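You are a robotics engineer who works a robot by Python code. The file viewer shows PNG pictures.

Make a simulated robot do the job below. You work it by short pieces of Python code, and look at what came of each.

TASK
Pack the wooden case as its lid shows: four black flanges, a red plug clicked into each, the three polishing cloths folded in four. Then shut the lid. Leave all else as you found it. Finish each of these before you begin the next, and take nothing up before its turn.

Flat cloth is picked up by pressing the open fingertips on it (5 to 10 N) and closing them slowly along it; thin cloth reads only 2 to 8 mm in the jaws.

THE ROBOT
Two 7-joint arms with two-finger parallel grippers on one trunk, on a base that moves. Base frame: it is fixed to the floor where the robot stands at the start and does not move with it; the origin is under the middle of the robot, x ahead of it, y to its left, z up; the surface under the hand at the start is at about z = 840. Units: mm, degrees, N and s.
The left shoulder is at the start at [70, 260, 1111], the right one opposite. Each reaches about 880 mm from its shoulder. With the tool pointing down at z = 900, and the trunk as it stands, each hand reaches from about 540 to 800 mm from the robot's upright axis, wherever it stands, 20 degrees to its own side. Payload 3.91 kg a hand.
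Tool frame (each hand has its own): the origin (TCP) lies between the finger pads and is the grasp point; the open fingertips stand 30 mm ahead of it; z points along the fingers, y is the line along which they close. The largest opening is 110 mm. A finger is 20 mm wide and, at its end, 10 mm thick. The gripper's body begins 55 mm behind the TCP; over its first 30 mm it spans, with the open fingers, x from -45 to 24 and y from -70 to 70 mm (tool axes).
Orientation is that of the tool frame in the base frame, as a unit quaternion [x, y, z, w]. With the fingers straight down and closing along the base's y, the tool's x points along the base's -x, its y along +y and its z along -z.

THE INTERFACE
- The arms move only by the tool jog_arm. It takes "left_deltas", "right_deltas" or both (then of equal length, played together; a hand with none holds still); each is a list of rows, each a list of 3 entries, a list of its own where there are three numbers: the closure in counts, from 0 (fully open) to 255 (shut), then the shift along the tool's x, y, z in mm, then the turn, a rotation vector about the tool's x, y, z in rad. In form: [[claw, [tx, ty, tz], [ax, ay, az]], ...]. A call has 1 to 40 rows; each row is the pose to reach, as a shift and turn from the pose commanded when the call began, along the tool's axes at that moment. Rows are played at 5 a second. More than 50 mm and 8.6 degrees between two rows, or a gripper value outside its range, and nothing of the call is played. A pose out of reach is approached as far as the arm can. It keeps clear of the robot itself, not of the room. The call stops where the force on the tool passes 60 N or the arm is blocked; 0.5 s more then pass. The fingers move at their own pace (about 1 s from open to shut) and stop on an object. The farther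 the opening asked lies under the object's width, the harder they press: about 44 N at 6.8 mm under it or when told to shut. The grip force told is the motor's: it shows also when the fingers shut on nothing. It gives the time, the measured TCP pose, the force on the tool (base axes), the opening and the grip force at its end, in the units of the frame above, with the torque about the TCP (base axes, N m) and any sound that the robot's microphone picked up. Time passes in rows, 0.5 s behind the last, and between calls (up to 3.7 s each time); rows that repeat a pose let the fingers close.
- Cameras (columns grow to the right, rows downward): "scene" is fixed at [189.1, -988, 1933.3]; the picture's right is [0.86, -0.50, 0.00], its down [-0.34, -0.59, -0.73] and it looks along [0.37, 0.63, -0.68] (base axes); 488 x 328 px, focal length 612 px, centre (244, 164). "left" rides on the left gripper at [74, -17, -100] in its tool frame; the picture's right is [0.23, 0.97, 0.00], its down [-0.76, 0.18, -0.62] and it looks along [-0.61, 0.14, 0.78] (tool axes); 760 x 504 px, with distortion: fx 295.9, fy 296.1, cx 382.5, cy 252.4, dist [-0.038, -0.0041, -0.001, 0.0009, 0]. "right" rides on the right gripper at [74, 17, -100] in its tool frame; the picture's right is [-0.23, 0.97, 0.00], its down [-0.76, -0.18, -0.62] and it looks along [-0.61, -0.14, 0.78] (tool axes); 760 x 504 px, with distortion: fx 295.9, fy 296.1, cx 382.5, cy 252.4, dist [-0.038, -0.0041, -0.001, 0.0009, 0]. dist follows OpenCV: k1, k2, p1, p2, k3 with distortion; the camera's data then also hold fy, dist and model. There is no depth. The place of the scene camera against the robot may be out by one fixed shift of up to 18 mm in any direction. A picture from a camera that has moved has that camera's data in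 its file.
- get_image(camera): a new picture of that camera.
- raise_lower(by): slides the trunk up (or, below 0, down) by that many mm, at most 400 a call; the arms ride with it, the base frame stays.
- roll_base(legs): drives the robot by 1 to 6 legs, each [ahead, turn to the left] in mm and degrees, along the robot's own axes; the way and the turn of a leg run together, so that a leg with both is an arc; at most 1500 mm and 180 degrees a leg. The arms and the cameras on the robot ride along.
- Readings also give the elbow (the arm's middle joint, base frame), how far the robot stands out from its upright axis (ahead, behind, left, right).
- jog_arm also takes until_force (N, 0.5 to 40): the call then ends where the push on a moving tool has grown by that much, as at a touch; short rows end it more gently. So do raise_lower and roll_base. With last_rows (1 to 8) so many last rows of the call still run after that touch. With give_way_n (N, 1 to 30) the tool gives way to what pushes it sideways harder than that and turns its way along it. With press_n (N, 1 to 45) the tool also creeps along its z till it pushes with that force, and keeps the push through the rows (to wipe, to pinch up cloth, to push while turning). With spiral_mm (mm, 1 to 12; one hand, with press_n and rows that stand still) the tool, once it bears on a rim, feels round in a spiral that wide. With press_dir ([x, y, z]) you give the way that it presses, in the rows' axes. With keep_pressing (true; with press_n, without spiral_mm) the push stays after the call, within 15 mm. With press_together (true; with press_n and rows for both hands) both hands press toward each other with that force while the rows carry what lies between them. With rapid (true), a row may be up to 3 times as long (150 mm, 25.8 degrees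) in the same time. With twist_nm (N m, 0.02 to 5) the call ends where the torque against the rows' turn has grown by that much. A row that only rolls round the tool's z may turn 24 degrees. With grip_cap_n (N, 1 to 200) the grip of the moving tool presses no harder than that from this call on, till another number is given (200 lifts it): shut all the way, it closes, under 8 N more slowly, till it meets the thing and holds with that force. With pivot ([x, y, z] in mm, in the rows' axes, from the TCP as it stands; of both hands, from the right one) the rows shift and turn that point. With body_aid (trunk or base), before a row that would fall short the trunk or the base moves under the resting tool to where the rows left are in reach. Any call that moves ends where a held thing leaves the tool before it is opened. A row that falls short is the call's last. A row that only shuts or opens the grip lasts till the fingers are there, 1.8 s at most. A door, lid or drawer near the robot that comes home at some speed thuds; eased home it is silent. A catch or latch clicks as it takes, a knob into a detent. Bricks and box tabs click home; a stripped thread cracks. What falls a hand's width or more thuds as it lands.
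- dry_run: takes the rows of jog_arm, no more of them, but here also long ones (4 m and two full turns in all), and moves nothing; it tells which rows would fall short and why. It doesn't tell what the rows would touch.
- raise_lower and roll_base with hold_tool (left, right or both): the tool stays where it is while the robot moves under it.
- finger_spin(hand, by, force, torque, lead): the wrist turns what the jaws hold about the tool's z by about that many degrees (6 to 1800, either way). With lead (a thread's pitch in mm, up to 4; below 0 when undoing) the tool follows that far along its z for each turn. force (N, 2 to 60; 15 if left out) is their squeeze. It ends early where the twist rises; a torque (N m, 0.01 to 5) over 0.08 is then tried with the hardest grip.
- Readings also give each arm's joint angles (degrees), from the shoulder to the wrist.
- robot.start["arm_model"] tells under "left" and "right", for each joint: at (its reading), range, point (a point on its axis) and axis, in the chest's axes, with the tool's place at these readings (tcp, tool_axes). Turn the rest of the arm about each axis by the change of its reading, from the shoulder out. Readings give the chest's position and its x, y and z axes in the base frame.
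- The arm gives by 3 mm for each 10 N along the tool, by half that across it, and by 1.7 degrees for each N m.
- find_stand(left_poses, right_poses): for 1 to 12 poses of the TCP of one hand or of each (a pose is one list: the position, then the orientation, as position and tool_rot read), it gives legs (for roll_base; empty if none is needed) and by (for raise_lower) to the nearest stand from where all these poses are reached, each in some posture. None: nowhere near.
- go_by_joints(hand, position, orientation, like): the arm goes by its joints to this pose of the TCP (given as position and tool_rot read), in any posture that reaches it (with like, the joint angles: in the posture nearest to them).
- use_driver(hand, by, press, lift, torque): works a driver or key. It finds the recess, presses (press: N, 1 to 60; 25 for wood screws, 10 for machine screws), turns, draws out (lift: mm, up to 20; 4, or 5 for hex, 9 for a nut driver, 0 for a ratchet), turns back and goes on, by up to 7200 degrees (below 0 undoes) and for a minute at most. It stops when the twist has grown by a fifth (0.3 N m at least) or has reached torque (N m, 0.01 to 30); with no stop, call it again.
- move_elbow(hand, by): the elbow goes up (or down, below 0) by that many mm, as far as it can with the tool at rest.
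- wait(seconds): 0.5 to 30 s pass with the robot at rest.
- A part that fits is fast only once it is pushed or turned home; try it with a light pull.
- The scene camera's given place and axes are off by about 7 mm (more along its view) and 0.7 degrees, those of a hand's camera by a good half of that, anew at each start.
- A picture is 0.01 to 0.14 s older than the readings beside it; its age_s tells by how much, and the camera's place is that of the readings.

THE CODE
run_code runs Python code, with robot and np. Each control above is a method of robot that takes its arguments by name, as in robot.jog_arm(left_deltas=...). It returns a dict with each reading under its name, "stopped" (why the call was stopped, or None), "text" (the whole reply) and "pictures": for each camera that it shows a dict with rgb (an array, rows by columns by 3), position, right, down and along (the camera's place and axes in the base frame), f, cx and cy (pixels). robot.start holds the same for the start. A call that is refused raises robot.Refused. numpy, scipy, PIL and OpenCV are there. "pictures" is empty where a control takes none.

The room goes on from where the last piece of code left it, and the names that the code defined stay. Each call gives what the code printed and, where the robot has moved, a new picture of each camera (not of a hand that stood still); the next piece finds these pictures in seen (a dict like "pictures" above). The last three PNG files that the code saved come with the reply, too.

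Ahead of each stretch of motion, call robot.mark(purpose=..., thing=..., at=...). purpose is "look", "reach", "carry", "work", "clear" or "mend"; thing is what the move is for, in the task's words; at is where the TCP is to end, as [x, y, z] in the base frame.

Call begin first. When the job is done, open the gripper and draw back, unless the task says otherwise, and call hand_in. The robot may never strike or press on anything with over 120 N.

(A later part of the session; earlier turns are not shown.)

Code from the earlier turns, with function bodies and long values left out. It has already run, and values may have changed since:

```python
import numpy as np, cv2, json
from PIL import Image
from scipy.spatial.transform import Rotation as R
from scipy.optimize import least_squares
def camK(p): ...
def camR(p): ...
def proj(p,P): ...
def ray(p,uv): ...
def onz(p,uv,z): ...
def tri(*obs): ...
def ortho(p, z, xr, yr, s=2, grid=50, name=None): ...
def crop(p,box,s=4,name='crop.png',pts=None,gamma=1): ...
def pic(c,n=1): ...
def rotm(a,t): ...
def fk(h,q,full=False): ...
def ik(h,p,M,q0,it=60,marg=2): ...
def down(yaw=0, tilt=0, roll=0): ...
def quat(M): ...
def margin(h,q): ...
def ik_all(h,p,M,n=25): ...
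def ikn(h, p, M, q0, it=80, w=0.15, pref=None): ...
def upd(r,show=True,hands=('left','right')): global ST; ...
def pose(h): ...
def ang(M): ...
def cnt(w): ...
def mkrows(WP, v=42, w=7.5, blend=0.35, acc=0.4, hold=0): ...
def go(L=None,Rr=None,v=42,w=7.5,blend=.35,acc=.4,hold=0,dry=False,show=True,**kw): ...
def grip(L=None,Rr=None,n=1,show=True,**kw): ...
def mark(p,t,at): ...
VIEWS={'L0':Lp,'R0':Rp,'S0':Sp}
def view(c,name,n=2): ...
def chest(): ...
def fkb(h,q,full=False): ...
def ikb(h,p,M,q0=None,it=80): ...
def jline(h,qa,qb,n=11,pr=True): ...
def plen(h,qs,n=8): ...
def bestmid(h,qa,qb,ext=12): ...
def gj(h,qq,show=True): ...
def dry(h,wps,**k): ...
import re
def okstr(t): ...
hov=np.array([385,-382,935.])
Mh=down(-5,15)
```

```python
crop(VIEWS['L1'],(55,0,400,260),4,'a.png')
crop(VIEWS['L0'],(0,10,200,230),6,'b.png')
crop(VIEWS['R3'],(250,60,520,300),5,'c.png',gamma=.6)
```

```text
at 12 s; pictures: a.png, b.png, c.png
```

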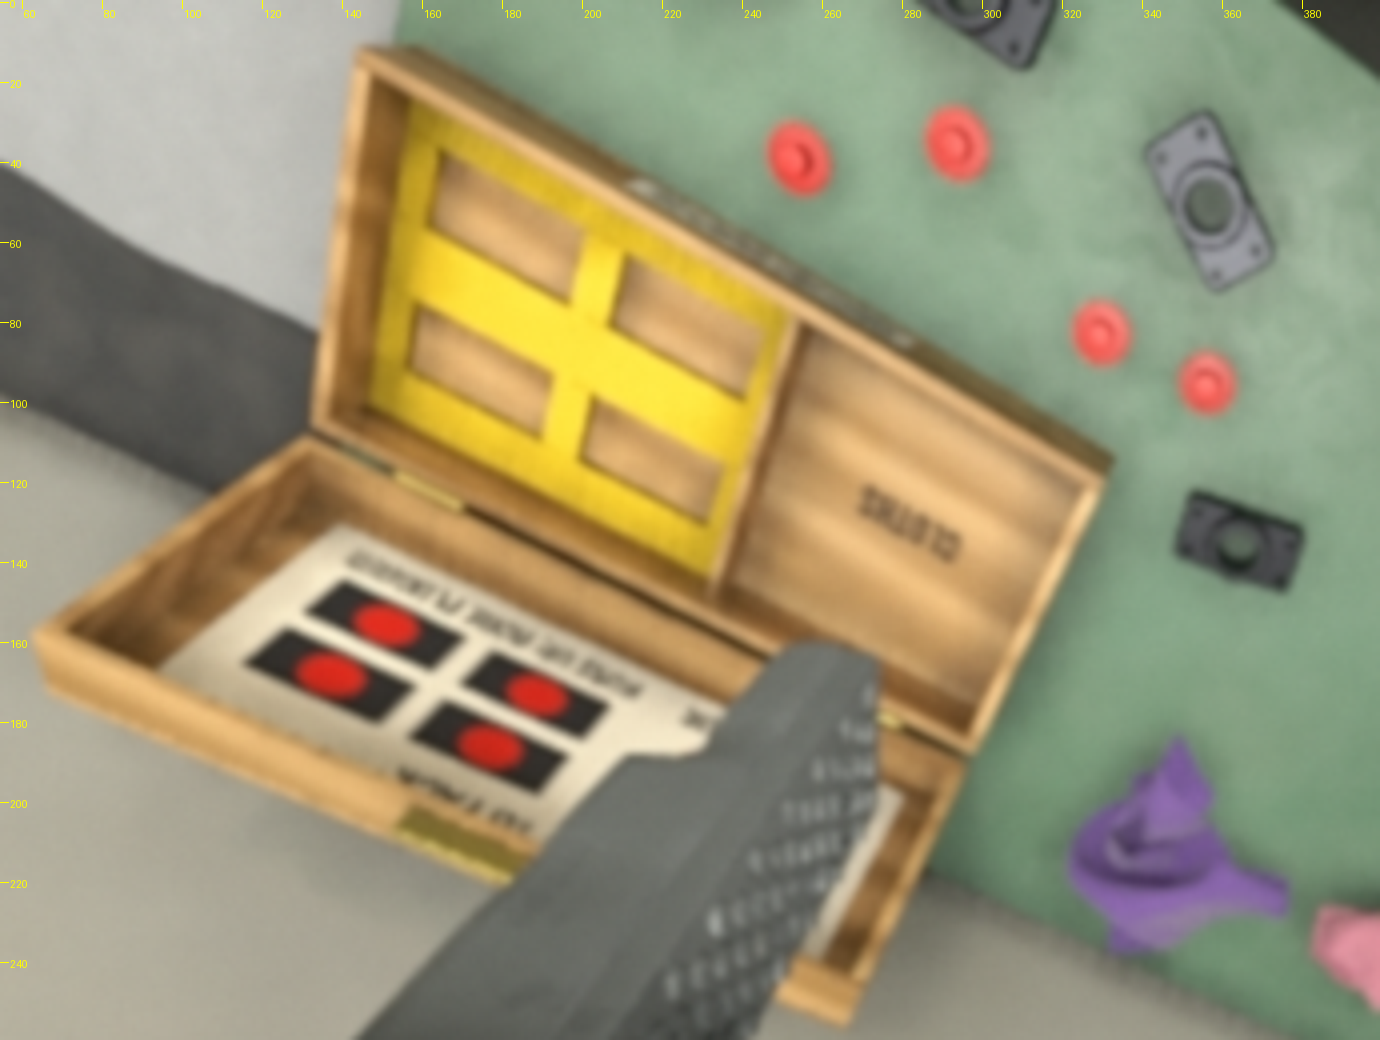

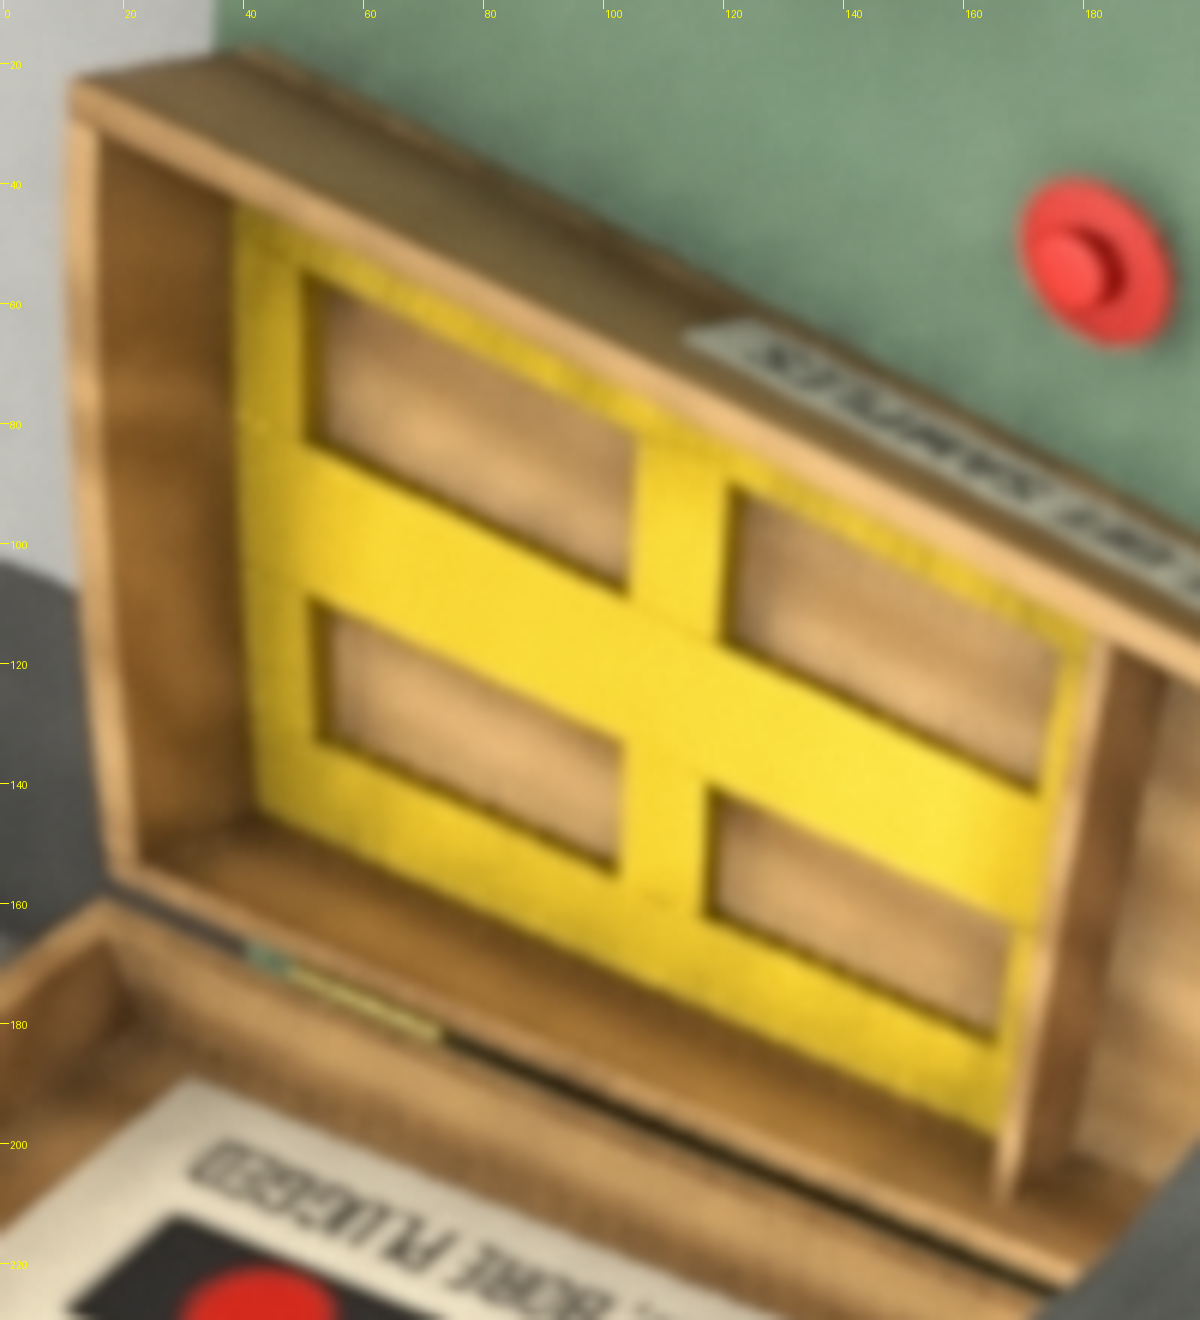

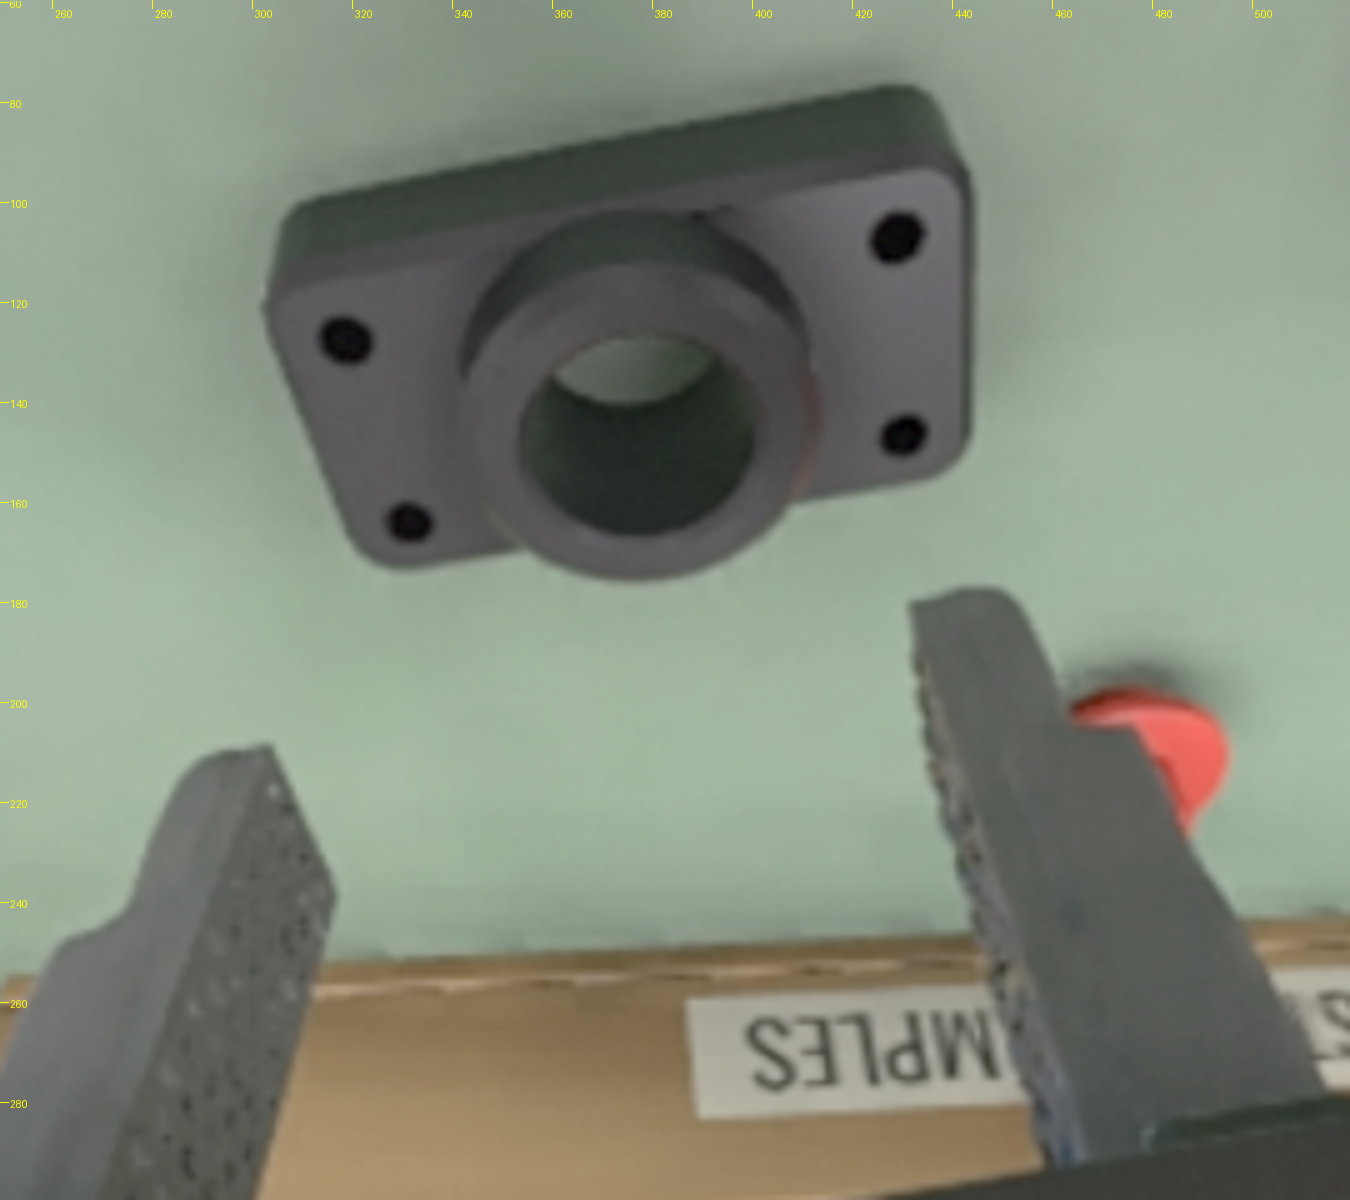

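```python
crop(VIEWS['S1'],(110,190,350,328),6,'a.png',gamma=.7)
im=Image.new('RGB',(1500,1000))
for i,(v,b) in enumerate([('R1',(230,205,290,265)),('R1',(465,155,525,215)),('L1',(230,150,290,210)),('L1',(480,205,540,270))]):
    im.paste(crop(VIEWS[v],b,8,None,gamma=.7),(i%2*520,i//2*490))
im.save('b.png')
crop(VIEWS['R3'],(520,0,760,280),4,'c.png',gamma=.6)
```

```text
at 12 s; pictures: a.png, b.png, c.png
```

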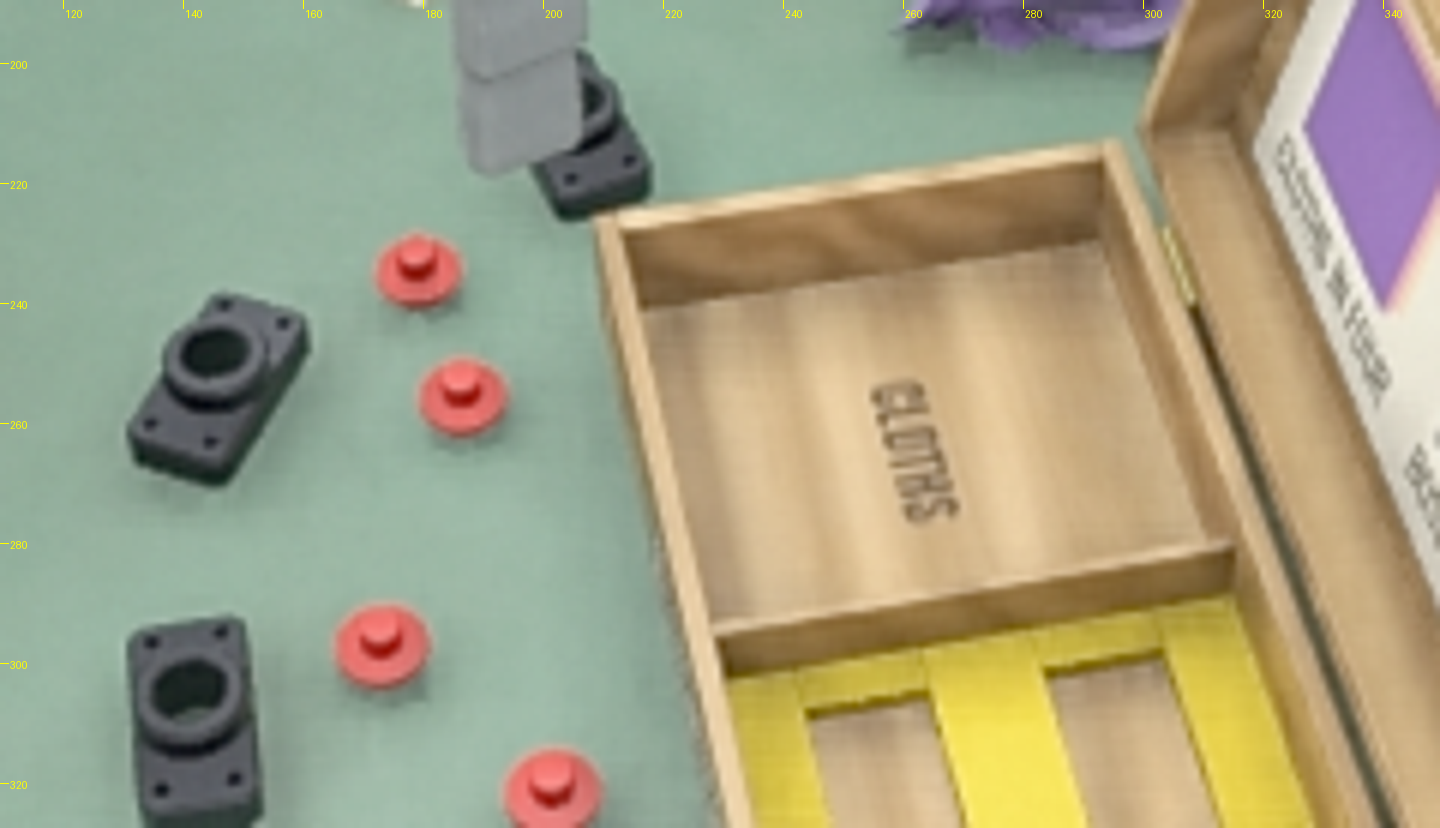

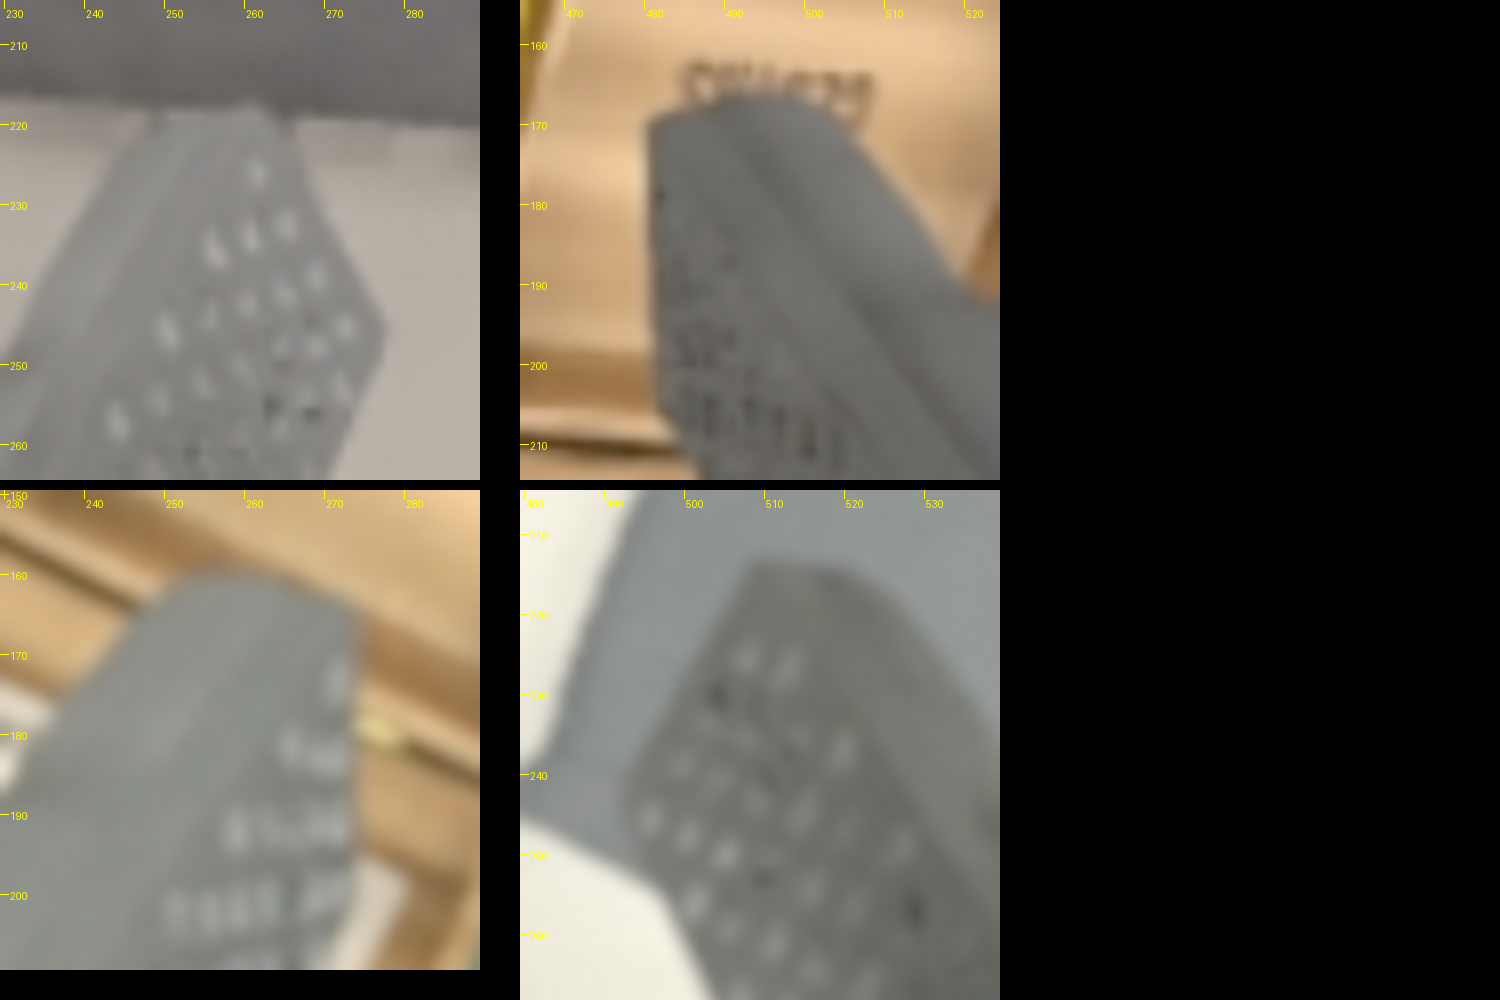

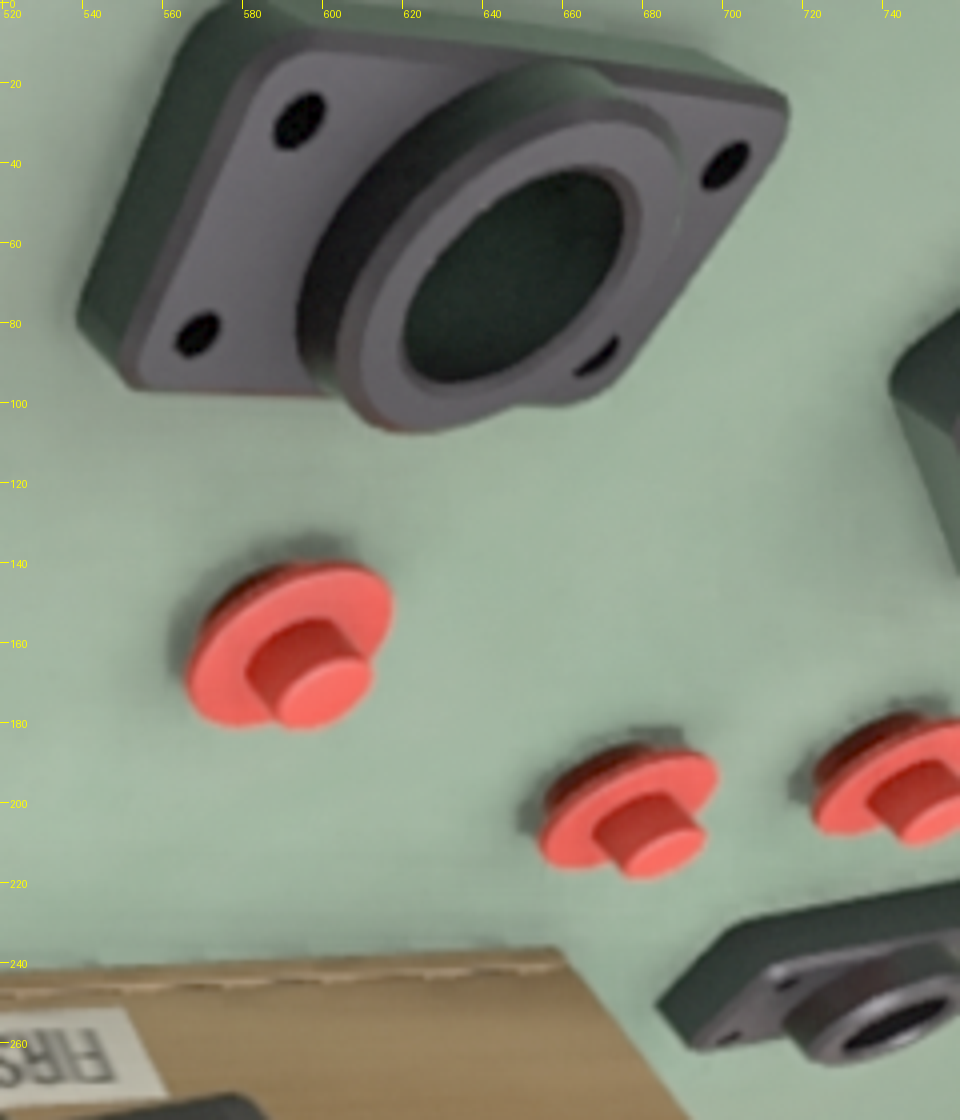

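```python
OBS=[]
def add(v,o,sc,d):
    for k,(X,Y) in d.items(): OBS.append((v,k,np.array([o[0]+X/sc-.5,o[1]+Y/sc-.5])))
add('R0',(360,145),5,dict(bFR=(101,74),tFR=(98,142),tBR=(52,678),tFL=(1430,264),bFL=(1320,186),Anr=(168,213),Anl=(418,233),Afl=(390,351),Afr=(154,333),Bnr=(483,239),Bfr=(450,355),Cnr=(138,431),Cnl=(364,450),Cfl=(342,547),Cfr=(128,529),Dnr=(424,454),Dnl=(641,468),Dfl=(608,559),Dfr=(400,549),lbr=(512,117),ltr=(527,154),ltl=(1020,197)))
add('R0',(430,10),5,dict(F1a=(135,287),F1b=(376,269),F1c=(361,376),F1d=(128,393),F2a=(709,138),F2b=(931,182),F2c=(881,291),F2d=(665,252),F3a=(1243,277),F3d=(1157,354),F3c=(1246,505),F3b=(1329,435),F4a=(1148,894),F4d=(1120,960),F4b=(1323,878),p1=(440,660),p2=(750,511),p3=(1000,703),p4=(1207,699)))
add('R1',(360,100),7,dict(bFR=(135,92),tFR=(132,130),tBR=(88,715),tFL=(1376,260),bFL=(1302,210),Anr=(196,228),Anl=(432,250),Afl=(412,377),Afr=(184,357),Bnr=(492,255),Bnl=(724,277),Bfl=(694,400),Bfr=(470,382),Cnr=(174,464),Cnl=(394,483),Cfl=(378,596),Cfr=(163,578),Dnr=(450,489),Dnl=(665,508),Dfl=(640,613),Dfr=(432,599),r1=(317,959),r2=(546,974),r3=(324,1063),r4=(563,1077),card=(154,838),LRi=(68,1175),LRo=(62,1243),tabR=(636,1270),tabL=(812,1274)))
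add('R2',(330,15),3,dict(bFR=(110,47),tFR=(52,226),tBR=(88,547),tBL=(950,755),Afr=(175,322),Afl=(408,379),Bfr=(475,393),Bfl=(708,448),Cnr=(170,390),Cnl=(376,437),Cfl=(351,487),Cfr=(165,444),Dnr=(431,451),Dfr=(402,498),Dnl=(637,500),lbr=(598,201),ltr=(587,288),ltl=(1184,450),lbl=(1178,363),r1=(232,759),r2=(396,797),card=(141,622),p1=(1059,144),flBL=(950,650)))
add('R3',(250,60),5,dict(F1a=(346,340),F1b=(897,237),F1c=(903,435),F1d=(409,522),lbr=(686,998),ltr=(698,1119)))
add('R3',(0,0),2,dict(bFL=(1319,475),tFL=(1387,566),bFR=(502,511),ltl=(1121,549),lbl=(1104,504)))
add('R3',(520,0),4,dict(F2a=(299,122),F2b=(725,165),F2d=(198,334),p2=(322,695),p3=(665,853),F4a=(787,984),F4d=(729,1036)))
add('L0',(0,10),6,dict(Anr=(303,266),Anl=(638,436),Afl=(628,599),Afr=(304,440),Bnr=(730,482),Bnl=(1062,654),Bfl=(1038,797),Bfr=(719,646),Cnr=(308,594),Cnl=(625,742),Cfl=(618,878),Cfr=(315,740),Dnr=(709,784),Dnl=(1014,930),Dfl=(997,1048),Dfr=(704,917),tFR=(70,80),tBR=(108,874),bFR=(255,48),ltr=(680,337),lbr=(750,317),card=(189,1079)))
add('L0',(0,10),3,dict(F3a=(1020,96),F3d=(972,126),F3b=(1087,233),F3c=(1042,258),F4a=(1026,509),F4d=(1015,546),F4b=(1128,543),F4c=(1115,577),r1=(129,659),r2=(300,726),r3=(53,733),r4=(233,801),tFL=(917,492),bFL=(935,450),p1=(536,134),p2=(724,115),p3=(908,327),p4=(1032,380)))
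add('L1',(55,0),4,dict(Anr=(441,148),Anl=(587,230),Afl=(571,305),Afr=(427,226),Bnr=(626,251),Bnl=(766,331),Bfl=(746,401),Bfr=(609,327),Cnr=(418,300),Cnl=(555,376),Cfl=(542,441),Cfr=(408,368),Dnr=(593,394),Dnl=(727,466),Dfl=(709,526),Dfr=(579,460),tFR=(358,48),tBR=(311,420),tFL=(1106,482),bFL=(1114,457),tBL=(974,750),r1=(386,626),r2=(537,695),r3=(331,677),r4=(491,748),F3a=(1202,133),F3d=(1162,158),F3b=(1255,250),F3c=(1217,274),card=(341,525),LRi=(33,632),LRo=(47,690),LLo=(850,1024)))
add('S1',(110,190),6,dict(tFL=(596,215),tBL=(1117,140),flBL=(1098,238),Bnl=(804,710),Bfl=(928,689),Dnl=(1043,668),Dfl=(1165,648),F2a=(161,790),F2d=(234,778),F2b=(151,642),F2c=(220,632),F3a=(150,423),F3d=(210,441),F3b=(225,304),F3c=(284,323),F4a=(570,178),F4d=(629,160),p1=(551,772),p2=(381,627),p3=(462,378),p4=(417,254)))
add('S1',(290,130),6,dict(r2=(409,843),r4=(460,742),r3=(559,957),r1=(501,1057),LRi=(660,1050),LRo=(798,1033),LLo=(308,78),LLi=(210,78)))
# fingertip corners in the tool frame
FING=[('right',109.9,1,1,(480.3,169.3)),('right',109.9,1,-1,(481.6,205.6)),('right',109.9,-1,1,(262.5,217)),('right',109.9,-1,-1,(278,245.5)),('right',63.5,1,1,(431.3,180.3)),('right',63.5,-1,1,(303.7,208.3)),('right',63.5,-1,-1,(317.1,238.9)),
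('left',109.9,-1,1,(274.5,164)),('left',109.9,-1,-1,(274,201)),('left',109.9,1,1,(508.5,213)),('left',109.9,1,-1,(491.7,243))]
NOM={}
for h,v in(('right','R0'),('left','L0')):
    p=VIEWS[v];x,T=p['tool'];NOM[h]=(T.T@(p['position']-x),camR(p)@T);print(h,NOM[h][0])
CAL={'right':np.zeros(6),'left':np.zeros(6),'scene':np.zeros(6)}
def hand(v): return {'R':'right','L':'left','S':'scene'}[v[0]]
def fix(p,h,cal=None,ex=None):
    cal=(CAL if cal is None else cal)[h].copy()
    if ex is not None: cal=cal+ex
    Rc=camR(p);q=dict(p);q['position']=p['position']+Rc.T@cal[:3]
    Rn=R.from_rotvec(np.radians(cal[3:])).as_matrix().T@Rc
    q['right'],q['down'],q['along']=Rn;return q
def toolcam(h,cal=None):
    p=dict(VIEWS['R0' if h=='right' else 'L0']);p['position']=NOM[h][0];p['right'],p['down'],p['along']=NOM[h][1];return fix(p,h,cal)
def bundle(fw=1.0):
    global CAL,PT,EX
    names=sorted({k for _,k,_ in OBS if sum(k==k2 for _,k2,_ in OBS)>1});vs=sorted({v for v,_,_ in OBS if v[0]!='S'})
    X0=np.array([tri(*[(fix(VIEWS[v],hand(v)),uv) for v,k2,uv in OBS if k2==k])[0] for k in names])
    by={v:([names.index(k) for v2,k,_ in OBS if v2==v and k in names],np.array([uv for v2,k,uv in OBS if v2==v and k in names])) for v in {v for v,_,_ in OBS}}
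    def un(x): return {'right':x[:6],'left':x[6:12],'scene':x[12:18]},dict(zip(vs,x[20:20+6*len(vs)].reshape(-1,6))),x[20+6*len(vs):].reshape(-1,3),x[18:20]
    def res(x,rep=False):
        cal,ex,X,fg=un(x);r=[]
        for v,(idx,uv) in by.items():
            e=(proj(fix(VIEWS[v],hand(v),cal,ex.get(v)),X[idx])-uv);r.append(e.ravel()/.4)
            if rep: print(v,'rms',np.sqrt((e**2).mean()).round(2),[(names[i],d.round(1)) for i,d in zip(idx,e) if np.abs(d).max()>1])
        for h,w,sy,sx,uv in FING:
            e=proj(toolcam(h,cal),[sx*(10+fg[0]),sy*w/2,30+fg[1]])-uv;r.append(e*fw/.7)
            if rep: print('fing',h,w,sy,sx,e.round(1))
        for h in cal: r.append(cal[h]/(np.array([3,3,3,.35,.35,.35]) if h!='scene' else np.array([12,12,12,.6,.6,.6])))
        for v in ex: r.append(ex[v]/np.array([.6,.6,.6,.08,.08,.08]))
        r.append(fg/.7)
        return np.concatenate(r)
    x0=np.r_[CAL['right'],CAL['left'],CAL['scene'],0,0,np.zeros(6*len(vs)),X0.ravel()]
    o=least_squares(res,x0,loss='soft_l1',f_scale=2,max_nfev=25);res(o.x,True)
    CAL,EX,X,fg=un(o.x);PT=dict(zip(names,X));print(CAL,fg,EX)
bundle()
for k,x in PT.items(): print(k,x.round(1),end='; ')
```

```text
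right [ 74.17  16.55 -99.7 ]
left [ 74.3 -17.  -99.8]
L0 rms 0.27 [('bFR', array([ 1.2, -0.1]))]
R1 rms 0.26 []
S1 rms 0.24 []
L1 rms 0.27 []
R0 rms 0.34 [('p3', array([ 1.5, -0.4]))]
R3 rms 0.21 []
R2 rms 0.24 []
fing right 109.9 1 1 [-0.1  0.4]
fing right 109.9 1 -1 [-0.3 -0.9]
fing right 109.9 -1 1 [-0.4  0.7]
fing right 109.9 -1 -1 [0.2 0.6]
fing right 63.5 1 1 [-0.9  0.1]
fing right 63.5 -1 1 [ 0.5 -0.1]
fing right 63.5 -1 -1 [ 0.6 -0.9]
fing left 109.9 -1 1 [ 0.1 -0.7]
fing left 109.9 -1 -1 [0.3 0.3]
fing left 109.9 1 1 [0.2 0.1]
fing left 109.9 1 -1 [-0.5  0.6]
{'right': array([ 5.4 , -0.21, -1.  , -0.06,  0.47,  0.42]), 'left': array([-5.64, -0.4 ,  8.9 , -0.41, -0.03,  0.05]), 'scene': array([ 11.35, -10.34,  -3.93,   0.54,  -0.28,  -0.2 ])} [-0.55 -0.72] {'L0': array([-1.02, -0.4 ,  0.32,  0.01, -0.02, -0.  ]), 'L1': array([ 0.17,  0.14, -0.2 , -0.01,  0.  , -0.03]), 'R0': array([-0.7 ,  0.48, -0.47,  0.03, -0.06,  0.08]), 'R1': array([-0.12, -0.15, -0.07,  0.05, -0.07,  0.07]), 'R2': array([-1.46, -0.75, -0.11, -0.01,  0.1 , -0.04]), 'R3': array([-1.9 ,  0.29, -0.17, -0.07,  0.06, -0.07])}
Afl [ 582.3 -454.2  857.6]; Afr [ 556.4 -531.8  856.8]; Anl [ 540.4 -439.7  857.2]; Anr [ 514.6 -517.8  856.2]; Bfl [ 614.9 -355.1  856.4]; Bfr [ 589.9 -433.   856.7]; Bnl [ 573.4 -341.5  857.1]; Bnr [ 547.4 -419.1  856.8]; Cfl [ 663.8 -481.2  857.3]; Cfr [ 637.8 -559.1  856.9]; Cnl [ 622.5 -467.7  856.5]; Cnr [ 596.2 -545.1  856.9]; Dfl [ 696.4 -382.3  856.5]; Dfr [ 671.3 -459.9  856.4]; Dnl [ 655.4 -369.   856.5]; Dnr [ 629.6 -446.9  856.6]; F1a [ 367.8 -403.7  857.1]; F1b [ 377.2 -342.6  857.1]; F1c [ 401.8 -346.4  857.2]; F1d [ 392.3 -407.6  857.3]; F2a [ 365.3 -260.   857. ]; F2b [ 386.3 -200.6  855.8]; F2c [ 408.6 -212.2  861. ]; F2d [ 389.2 -267.8  856.1]; F3a [ 424.2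 -109.4  857.3]; F3b [471.4 -70.4 858.4]; F3c [487.4 -89.4 857.8]; F3d [ 440.1 -128.7  857.3]; F4a [618.1 -77.7 857.2]; F4b [625.3 -16.3 858.2]; F4d [643.  -80.2 857. ]; LLo [ 882.3 -223.9 1093.1]; LRi [ 713.  -610.6 1104.3]; LRo [ 750.4 -622.8 1097.9]; bFL [ 601.3 -133.5  841.5]; bFR [ 469.8 -529.6  840.3]; card [ 718.3 -582.   912.8]; flBL [ 787.2 -204.5  848.8]; lbl [ 563.8 -252.6  850.8]; lbr [ 509.  -406.7  853.8]; ltl [ 557.2 -257.   880.6]; ltr [ 510.  -406.6  878.9]; p1 [ 483.3 -323.1  862. ]; p2 [ 459.2 -238.   861. ]; p3 [ 533.1 -150.4  861.9]; p4 [545.4 -85.2 861.1]; r1 [ 748.4 -527.3  969.4]; r2 [ 775.7 -445.4  968.8]; r3 [ 759.  -530.8 1018.9]; r4 [ 785.8 -448.7 1018.7]; tBL [ 795.2 -198.8  897.5]; tBR [ 666.5 -596.2  897.4]; tFL [ 602.2 -132.9  896.7]; tFR [ 469.9 -530.1  895.5];
at 12 s; pictures: none, as the robot has not moved
```

```python
def cv(v,ex=False): return fix(VIEWS[v],hand(v),None,EX.get(v) if ex else None)
def rz(a): return R.from_euler('z',a,degrees=True).as_matrix()
def pkmodel(x):
    cx,cy,z,th,a,b,du,dv=x;o={}
    for n,(su,sv) in dict(A=(-1,-1),B=(-1,1),C=(1,-1),D=(1,1)).items():
        o[n]=np.array([cx,cy,z])+rz(th)@[su*du/2,sv*dv/2,0]
        for m,(tu,tv) in dict(nr=(-1,-1),nl=(-1,1),fl=(1,1),fr=(1,-1)).items(): o[n+m]=o[n]+rz(th)@[tu*a/2,tv*b/2,0]
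    return o
o=least_squares(lambda x:np.concatenate([v-PT[k] for k,v in pkmodel(x).items() if k in PT]),[605,-450,857,-18,44,82,86,104]);PKX=o.x;PK=pkmodel(PKX);print(PKX,[PK[k] for k in 'ABCD'])
def circ(c,r,n=60): t=np.linspace(0,2*np.pi,n,endpoint=False);return np.array(c)+r*np.c_[np.cos(t),np.sin(t),0*t]
def rrect(c,th,a,b,r,n=8):
    P=[]
    for k,(su,sv) in enumerate([(1,1),(-1,1),(-1,-1),(1,-1)]):
        t=np.linspace(0,np.pi/2,n)+k*np.pi/2;P+=list(np.c_[su*(a/2-r)+r*np.cos(t),sv*(b/2-r)+r*np.sin(t),0*t])
    P=np.array(P);Q=[]
    for p,q in zip(P,np.roll(P,-1,0)):
        m=max(1,int(np.linalg.norm(q-p)/3));Q+=[p+(q-p)*i/m for i in range(m)]
    return np.array(Q)@rz(th).T+c
F1=np.mean([PT['F1'+k] for k in 'abcd'],0);d=PT['F1b']-PT['F1a']+PT['F1c']-PT['F1d'];th1=np.degrees(np.arctan2(d[1],d[0]))-90;print(F1,th1)
p=cv('R3',True)
pts=np.r_[rrect(F1-[0,0,1.5],th1,40,78,6),rrect(F1-[0,0,16.5],th1,40,78,6),circ(F1+[0,0,10.5],18),circ(F1+[0,0,12],12.5)]
crop(p,(290,65,460,190),8,'a.png',proj(p,pts),gamma=.55)
F2=(PT['F2b']+PT['F2d'])/2;d=PT['F2b']-PT['F2a'];th2=np.degrees(np.arctan2(d[1],d[0]))-90;print(F2,th2)
pts=np.r_[rrect(F2-[0,0,1.5],th2,40,78,6),rrect(F2-[0,0,16.5],th2,40,78,6),circ(F2+[0,0,10.5],18),circ(F2+[0,0,12],12.5)]
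crop(p,(530,0,730,120),7,'b.png',proj(p,pts),gamma=.55)
```

```text
[ 605.77 -450.22  856.78  -18.43   43.87   81.88   86.16  104.11] [array([ 548.45, -485.98,  856.78]), array([ 581.37, -387.21,  856.78]), array([ 630.18, -513.23,  856.78]), array([ 663.1 , -414.45,  856.78])]
[ 384.78 -375.07  857.17] -8.763693975232115
[ 387.72 -234.23  855.98] -19.48129930282053
at 12 s; pictures: a.png, b.png
```

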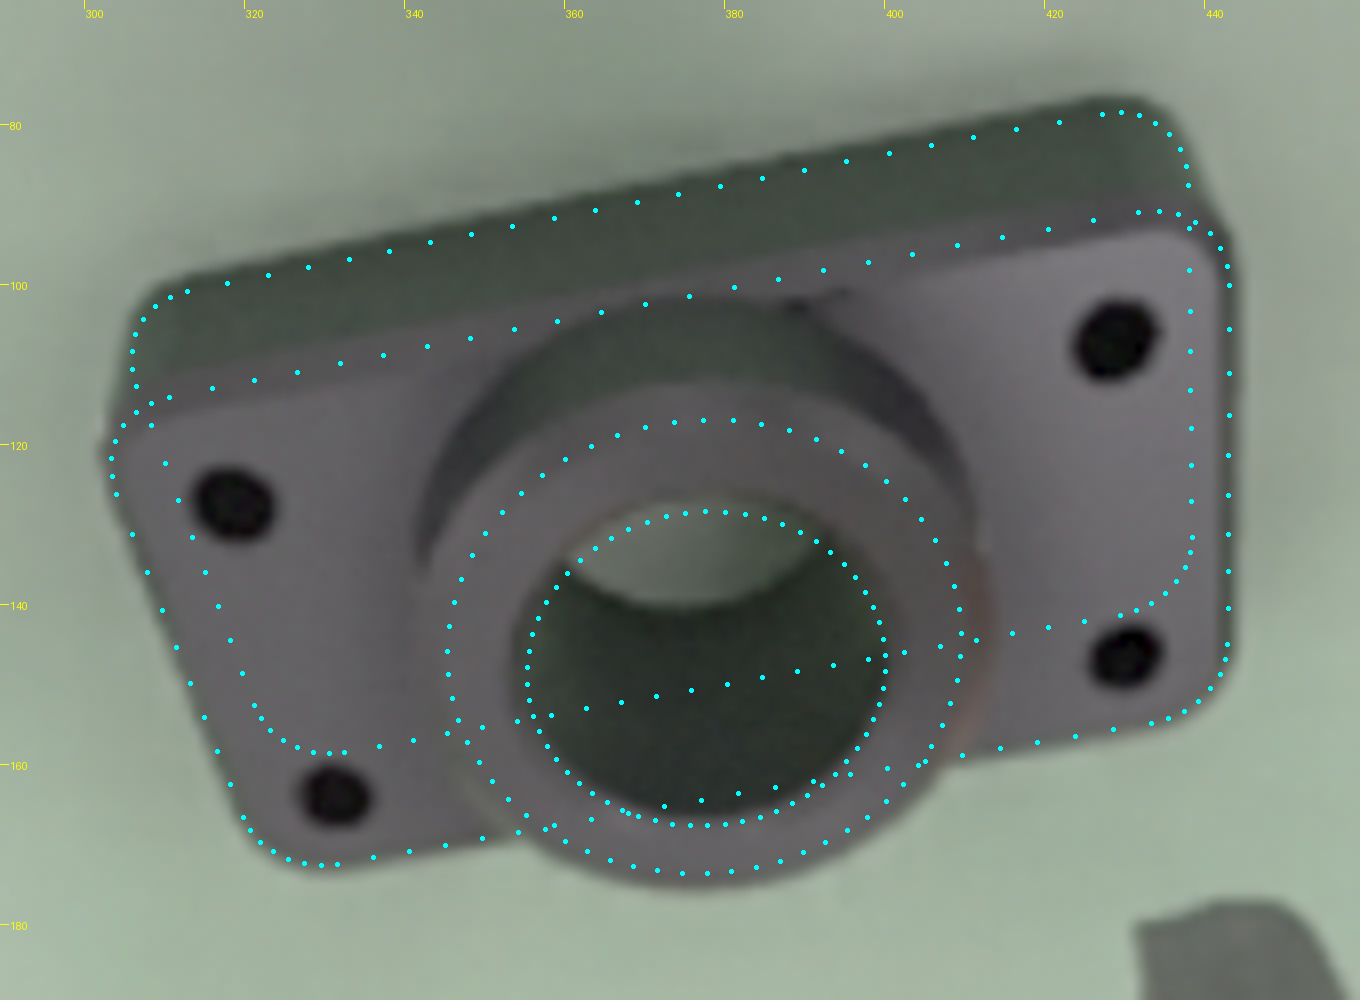

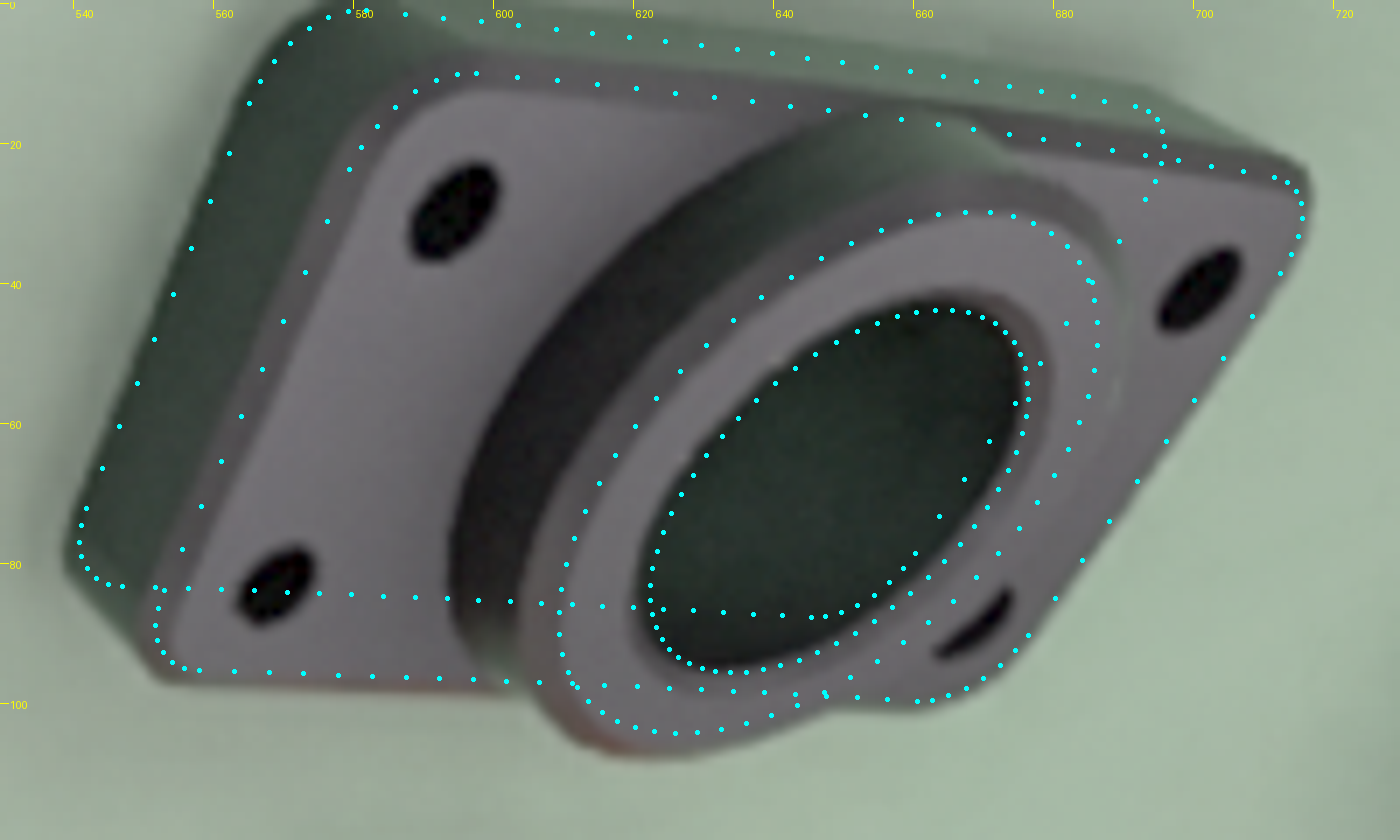

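```python
def tcp_for(tip,M): return np.array(tip,float)-30*M[:,2]
def flgrasp(c,th,tilt=15,ztip=860.6):
    M=down(th,tilt);tip=np.array([c[0],c[1],ztip])+rz(th)@[3,0,0];return tcp_for(tip,M),M
g,Mg=flgrasp(F1+rz(th1)@[0,1,0],th1)
print(g,dry('right',[(g+[0,0,20],Mg,54),(g,Mg,52)]))
mark('reach','black flange 1',g)
r=go(Rr=[(g+[0,0,20],Mg,54),(g,Mg,52)],v=12,until_force=4)
view('right','R4',2)
p=cv('R4');pts=np.r_[rrect(F1-[0,0,1.5],th1,42,80,6),circ(F1+[0,0,11],18)]
crop(p,(230,90,530,320),5,'a.png',proj(p,pts),gamma=.55)
```

```text
[ 380.23 -373.35  889.58] [4] every row is in reach
t 13.9 stopped: None ["right joints allow a turn about the tool's z of: [240.0, -60.0]"] chest [0.1, -0.2, 1410.7]
  right [380.0, -373.9, 889.8] ypr [-8.8, 15.0, -0.4] F [1.0, 0.7, 1.3] T [-0.04, -0.01, -0.07] w 54.3 g 0.2 q [-5, -9, 29, 112, -8, -89, -14]
at 14 s; pictures: scene, right, a.png
```

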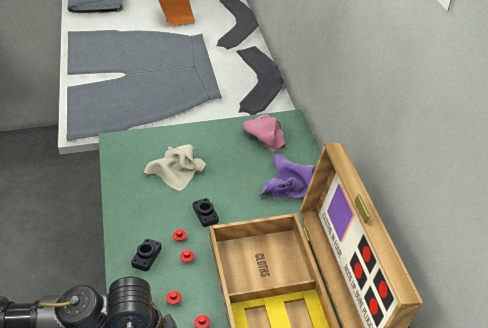

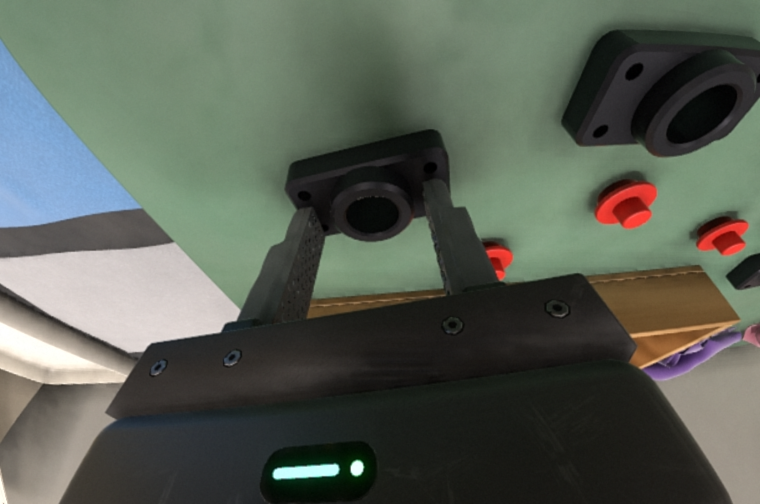

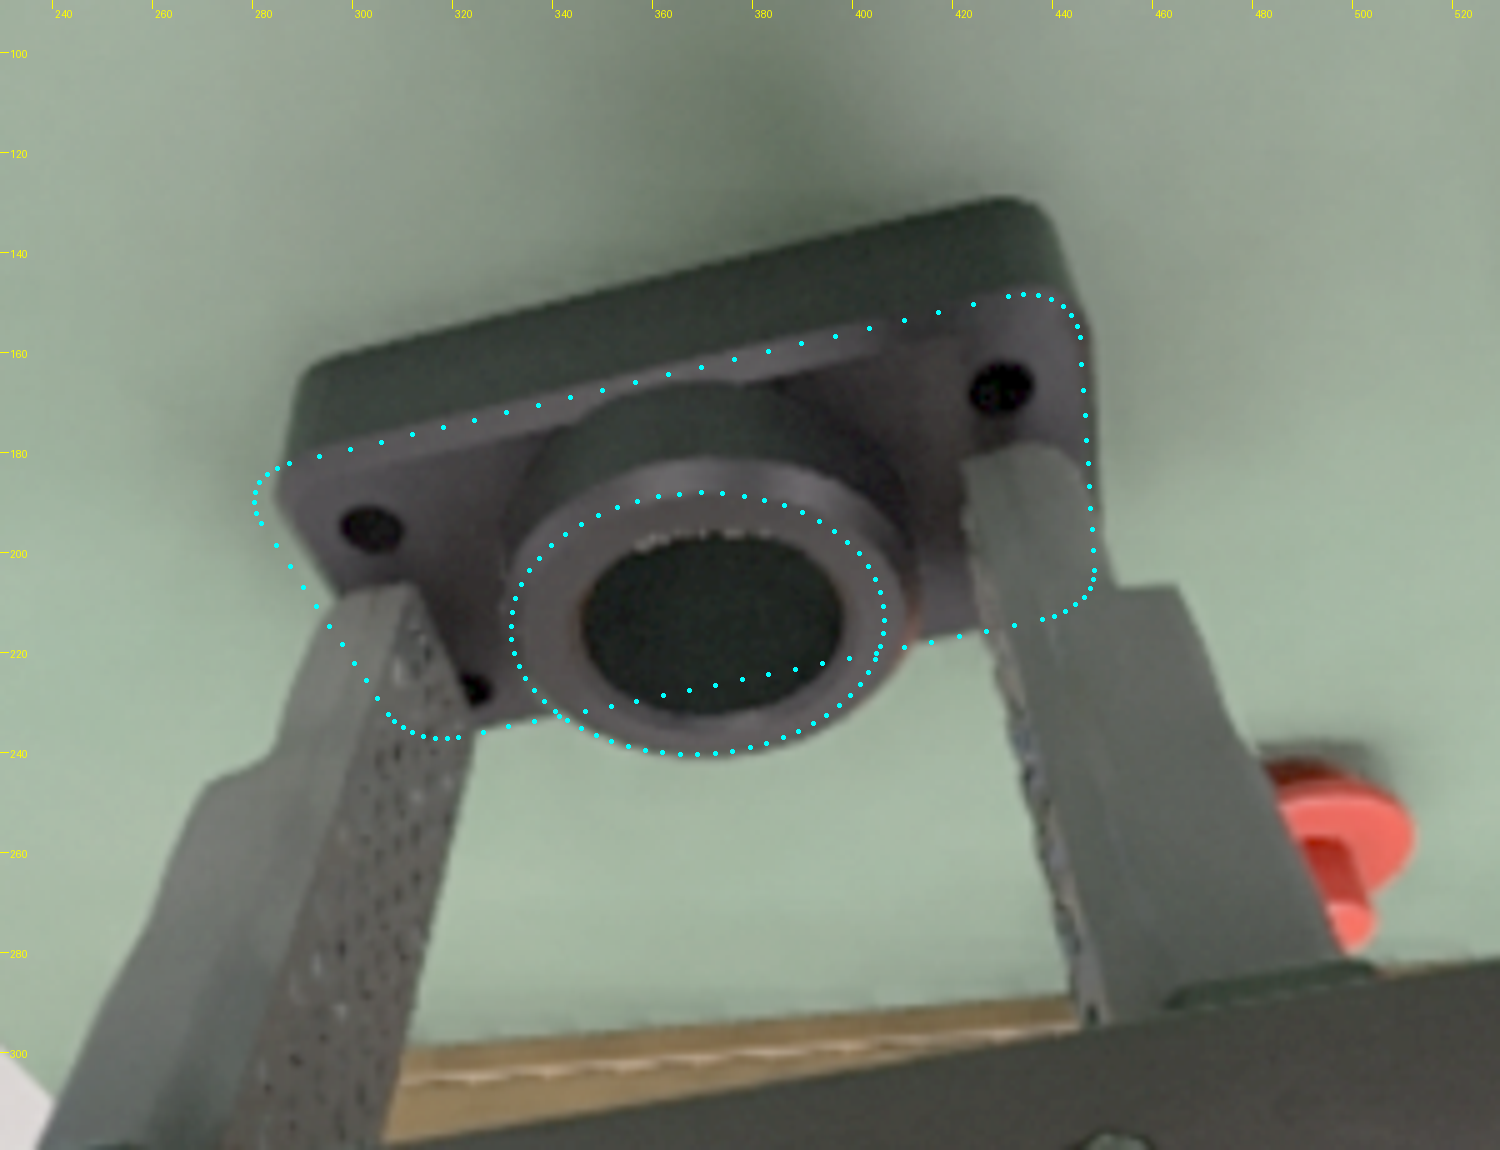

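```python
grip(Rr=25,n=2)
view('right','R5',2)
thP=PKX[3];U=rz(thP)@[1,0,0];V=rz(thP)@[0,1,0];Z=np.array([0,0,1.])
gp,Mp=flgrasp(PK['C'],thP,ztip=868.6)
x0=pose('right')[0]
wp=[(x0+[4,0,35],None),(PK['A']*[1,1,0]-75*U+[0,0,972],Mp),(gp-45*U+[0,0,68],Mp),(gp+[0,0,36],Mp)]
print(dry('right',wp))
mark('carry','black flange 1',gp)
go(Rr=wp,v=36)
view('right','R6',3)
p=cv('R6')
pts=np.r_[tuple(rrect(PK[k],thP,44,82,.1,2) for k in 'ABCD')]
crop(p,(230,30,560,290),4,'a.png',proj(p,pts),gamma=.6)
crop(VIEWS['R5'],(270,110,480,260),6,'b.png',gamma=.55)
```

```text
t 14.7 stopped: None ["right joints allow a turn about the tool's z of: [240.0, -60.0]"] chest [0.1, -0.2, 1410.7]
  right [380.0, -374.0, 889.8] ypr [-8.9, 15.0, -0.1] F [-0.2, -1.3, -0.4] T [-0.19, 0.11, -0.01] w 38.6 g 44.4 q [-5, -9, 30, 112, -8, -89, -15]
[11] every row is in reach
t 17.9 stopped: None ["right joints allow a turn about the tool's z of: [320.0, -320.0]"] chest [0.9, -0.9, 1410.6]
  right [626.5, -511.5, 932.5] ypr [-18.5, 14.9, -0.1] F [0.2, 0.3, -4.7] T [-0.05, 0.02, -0.02] w 38.6 g 44.0 q [34, 14, 22, 58, -2, -79, -5]
at 18 s; pictures: scene, right, a.png, b.png
```

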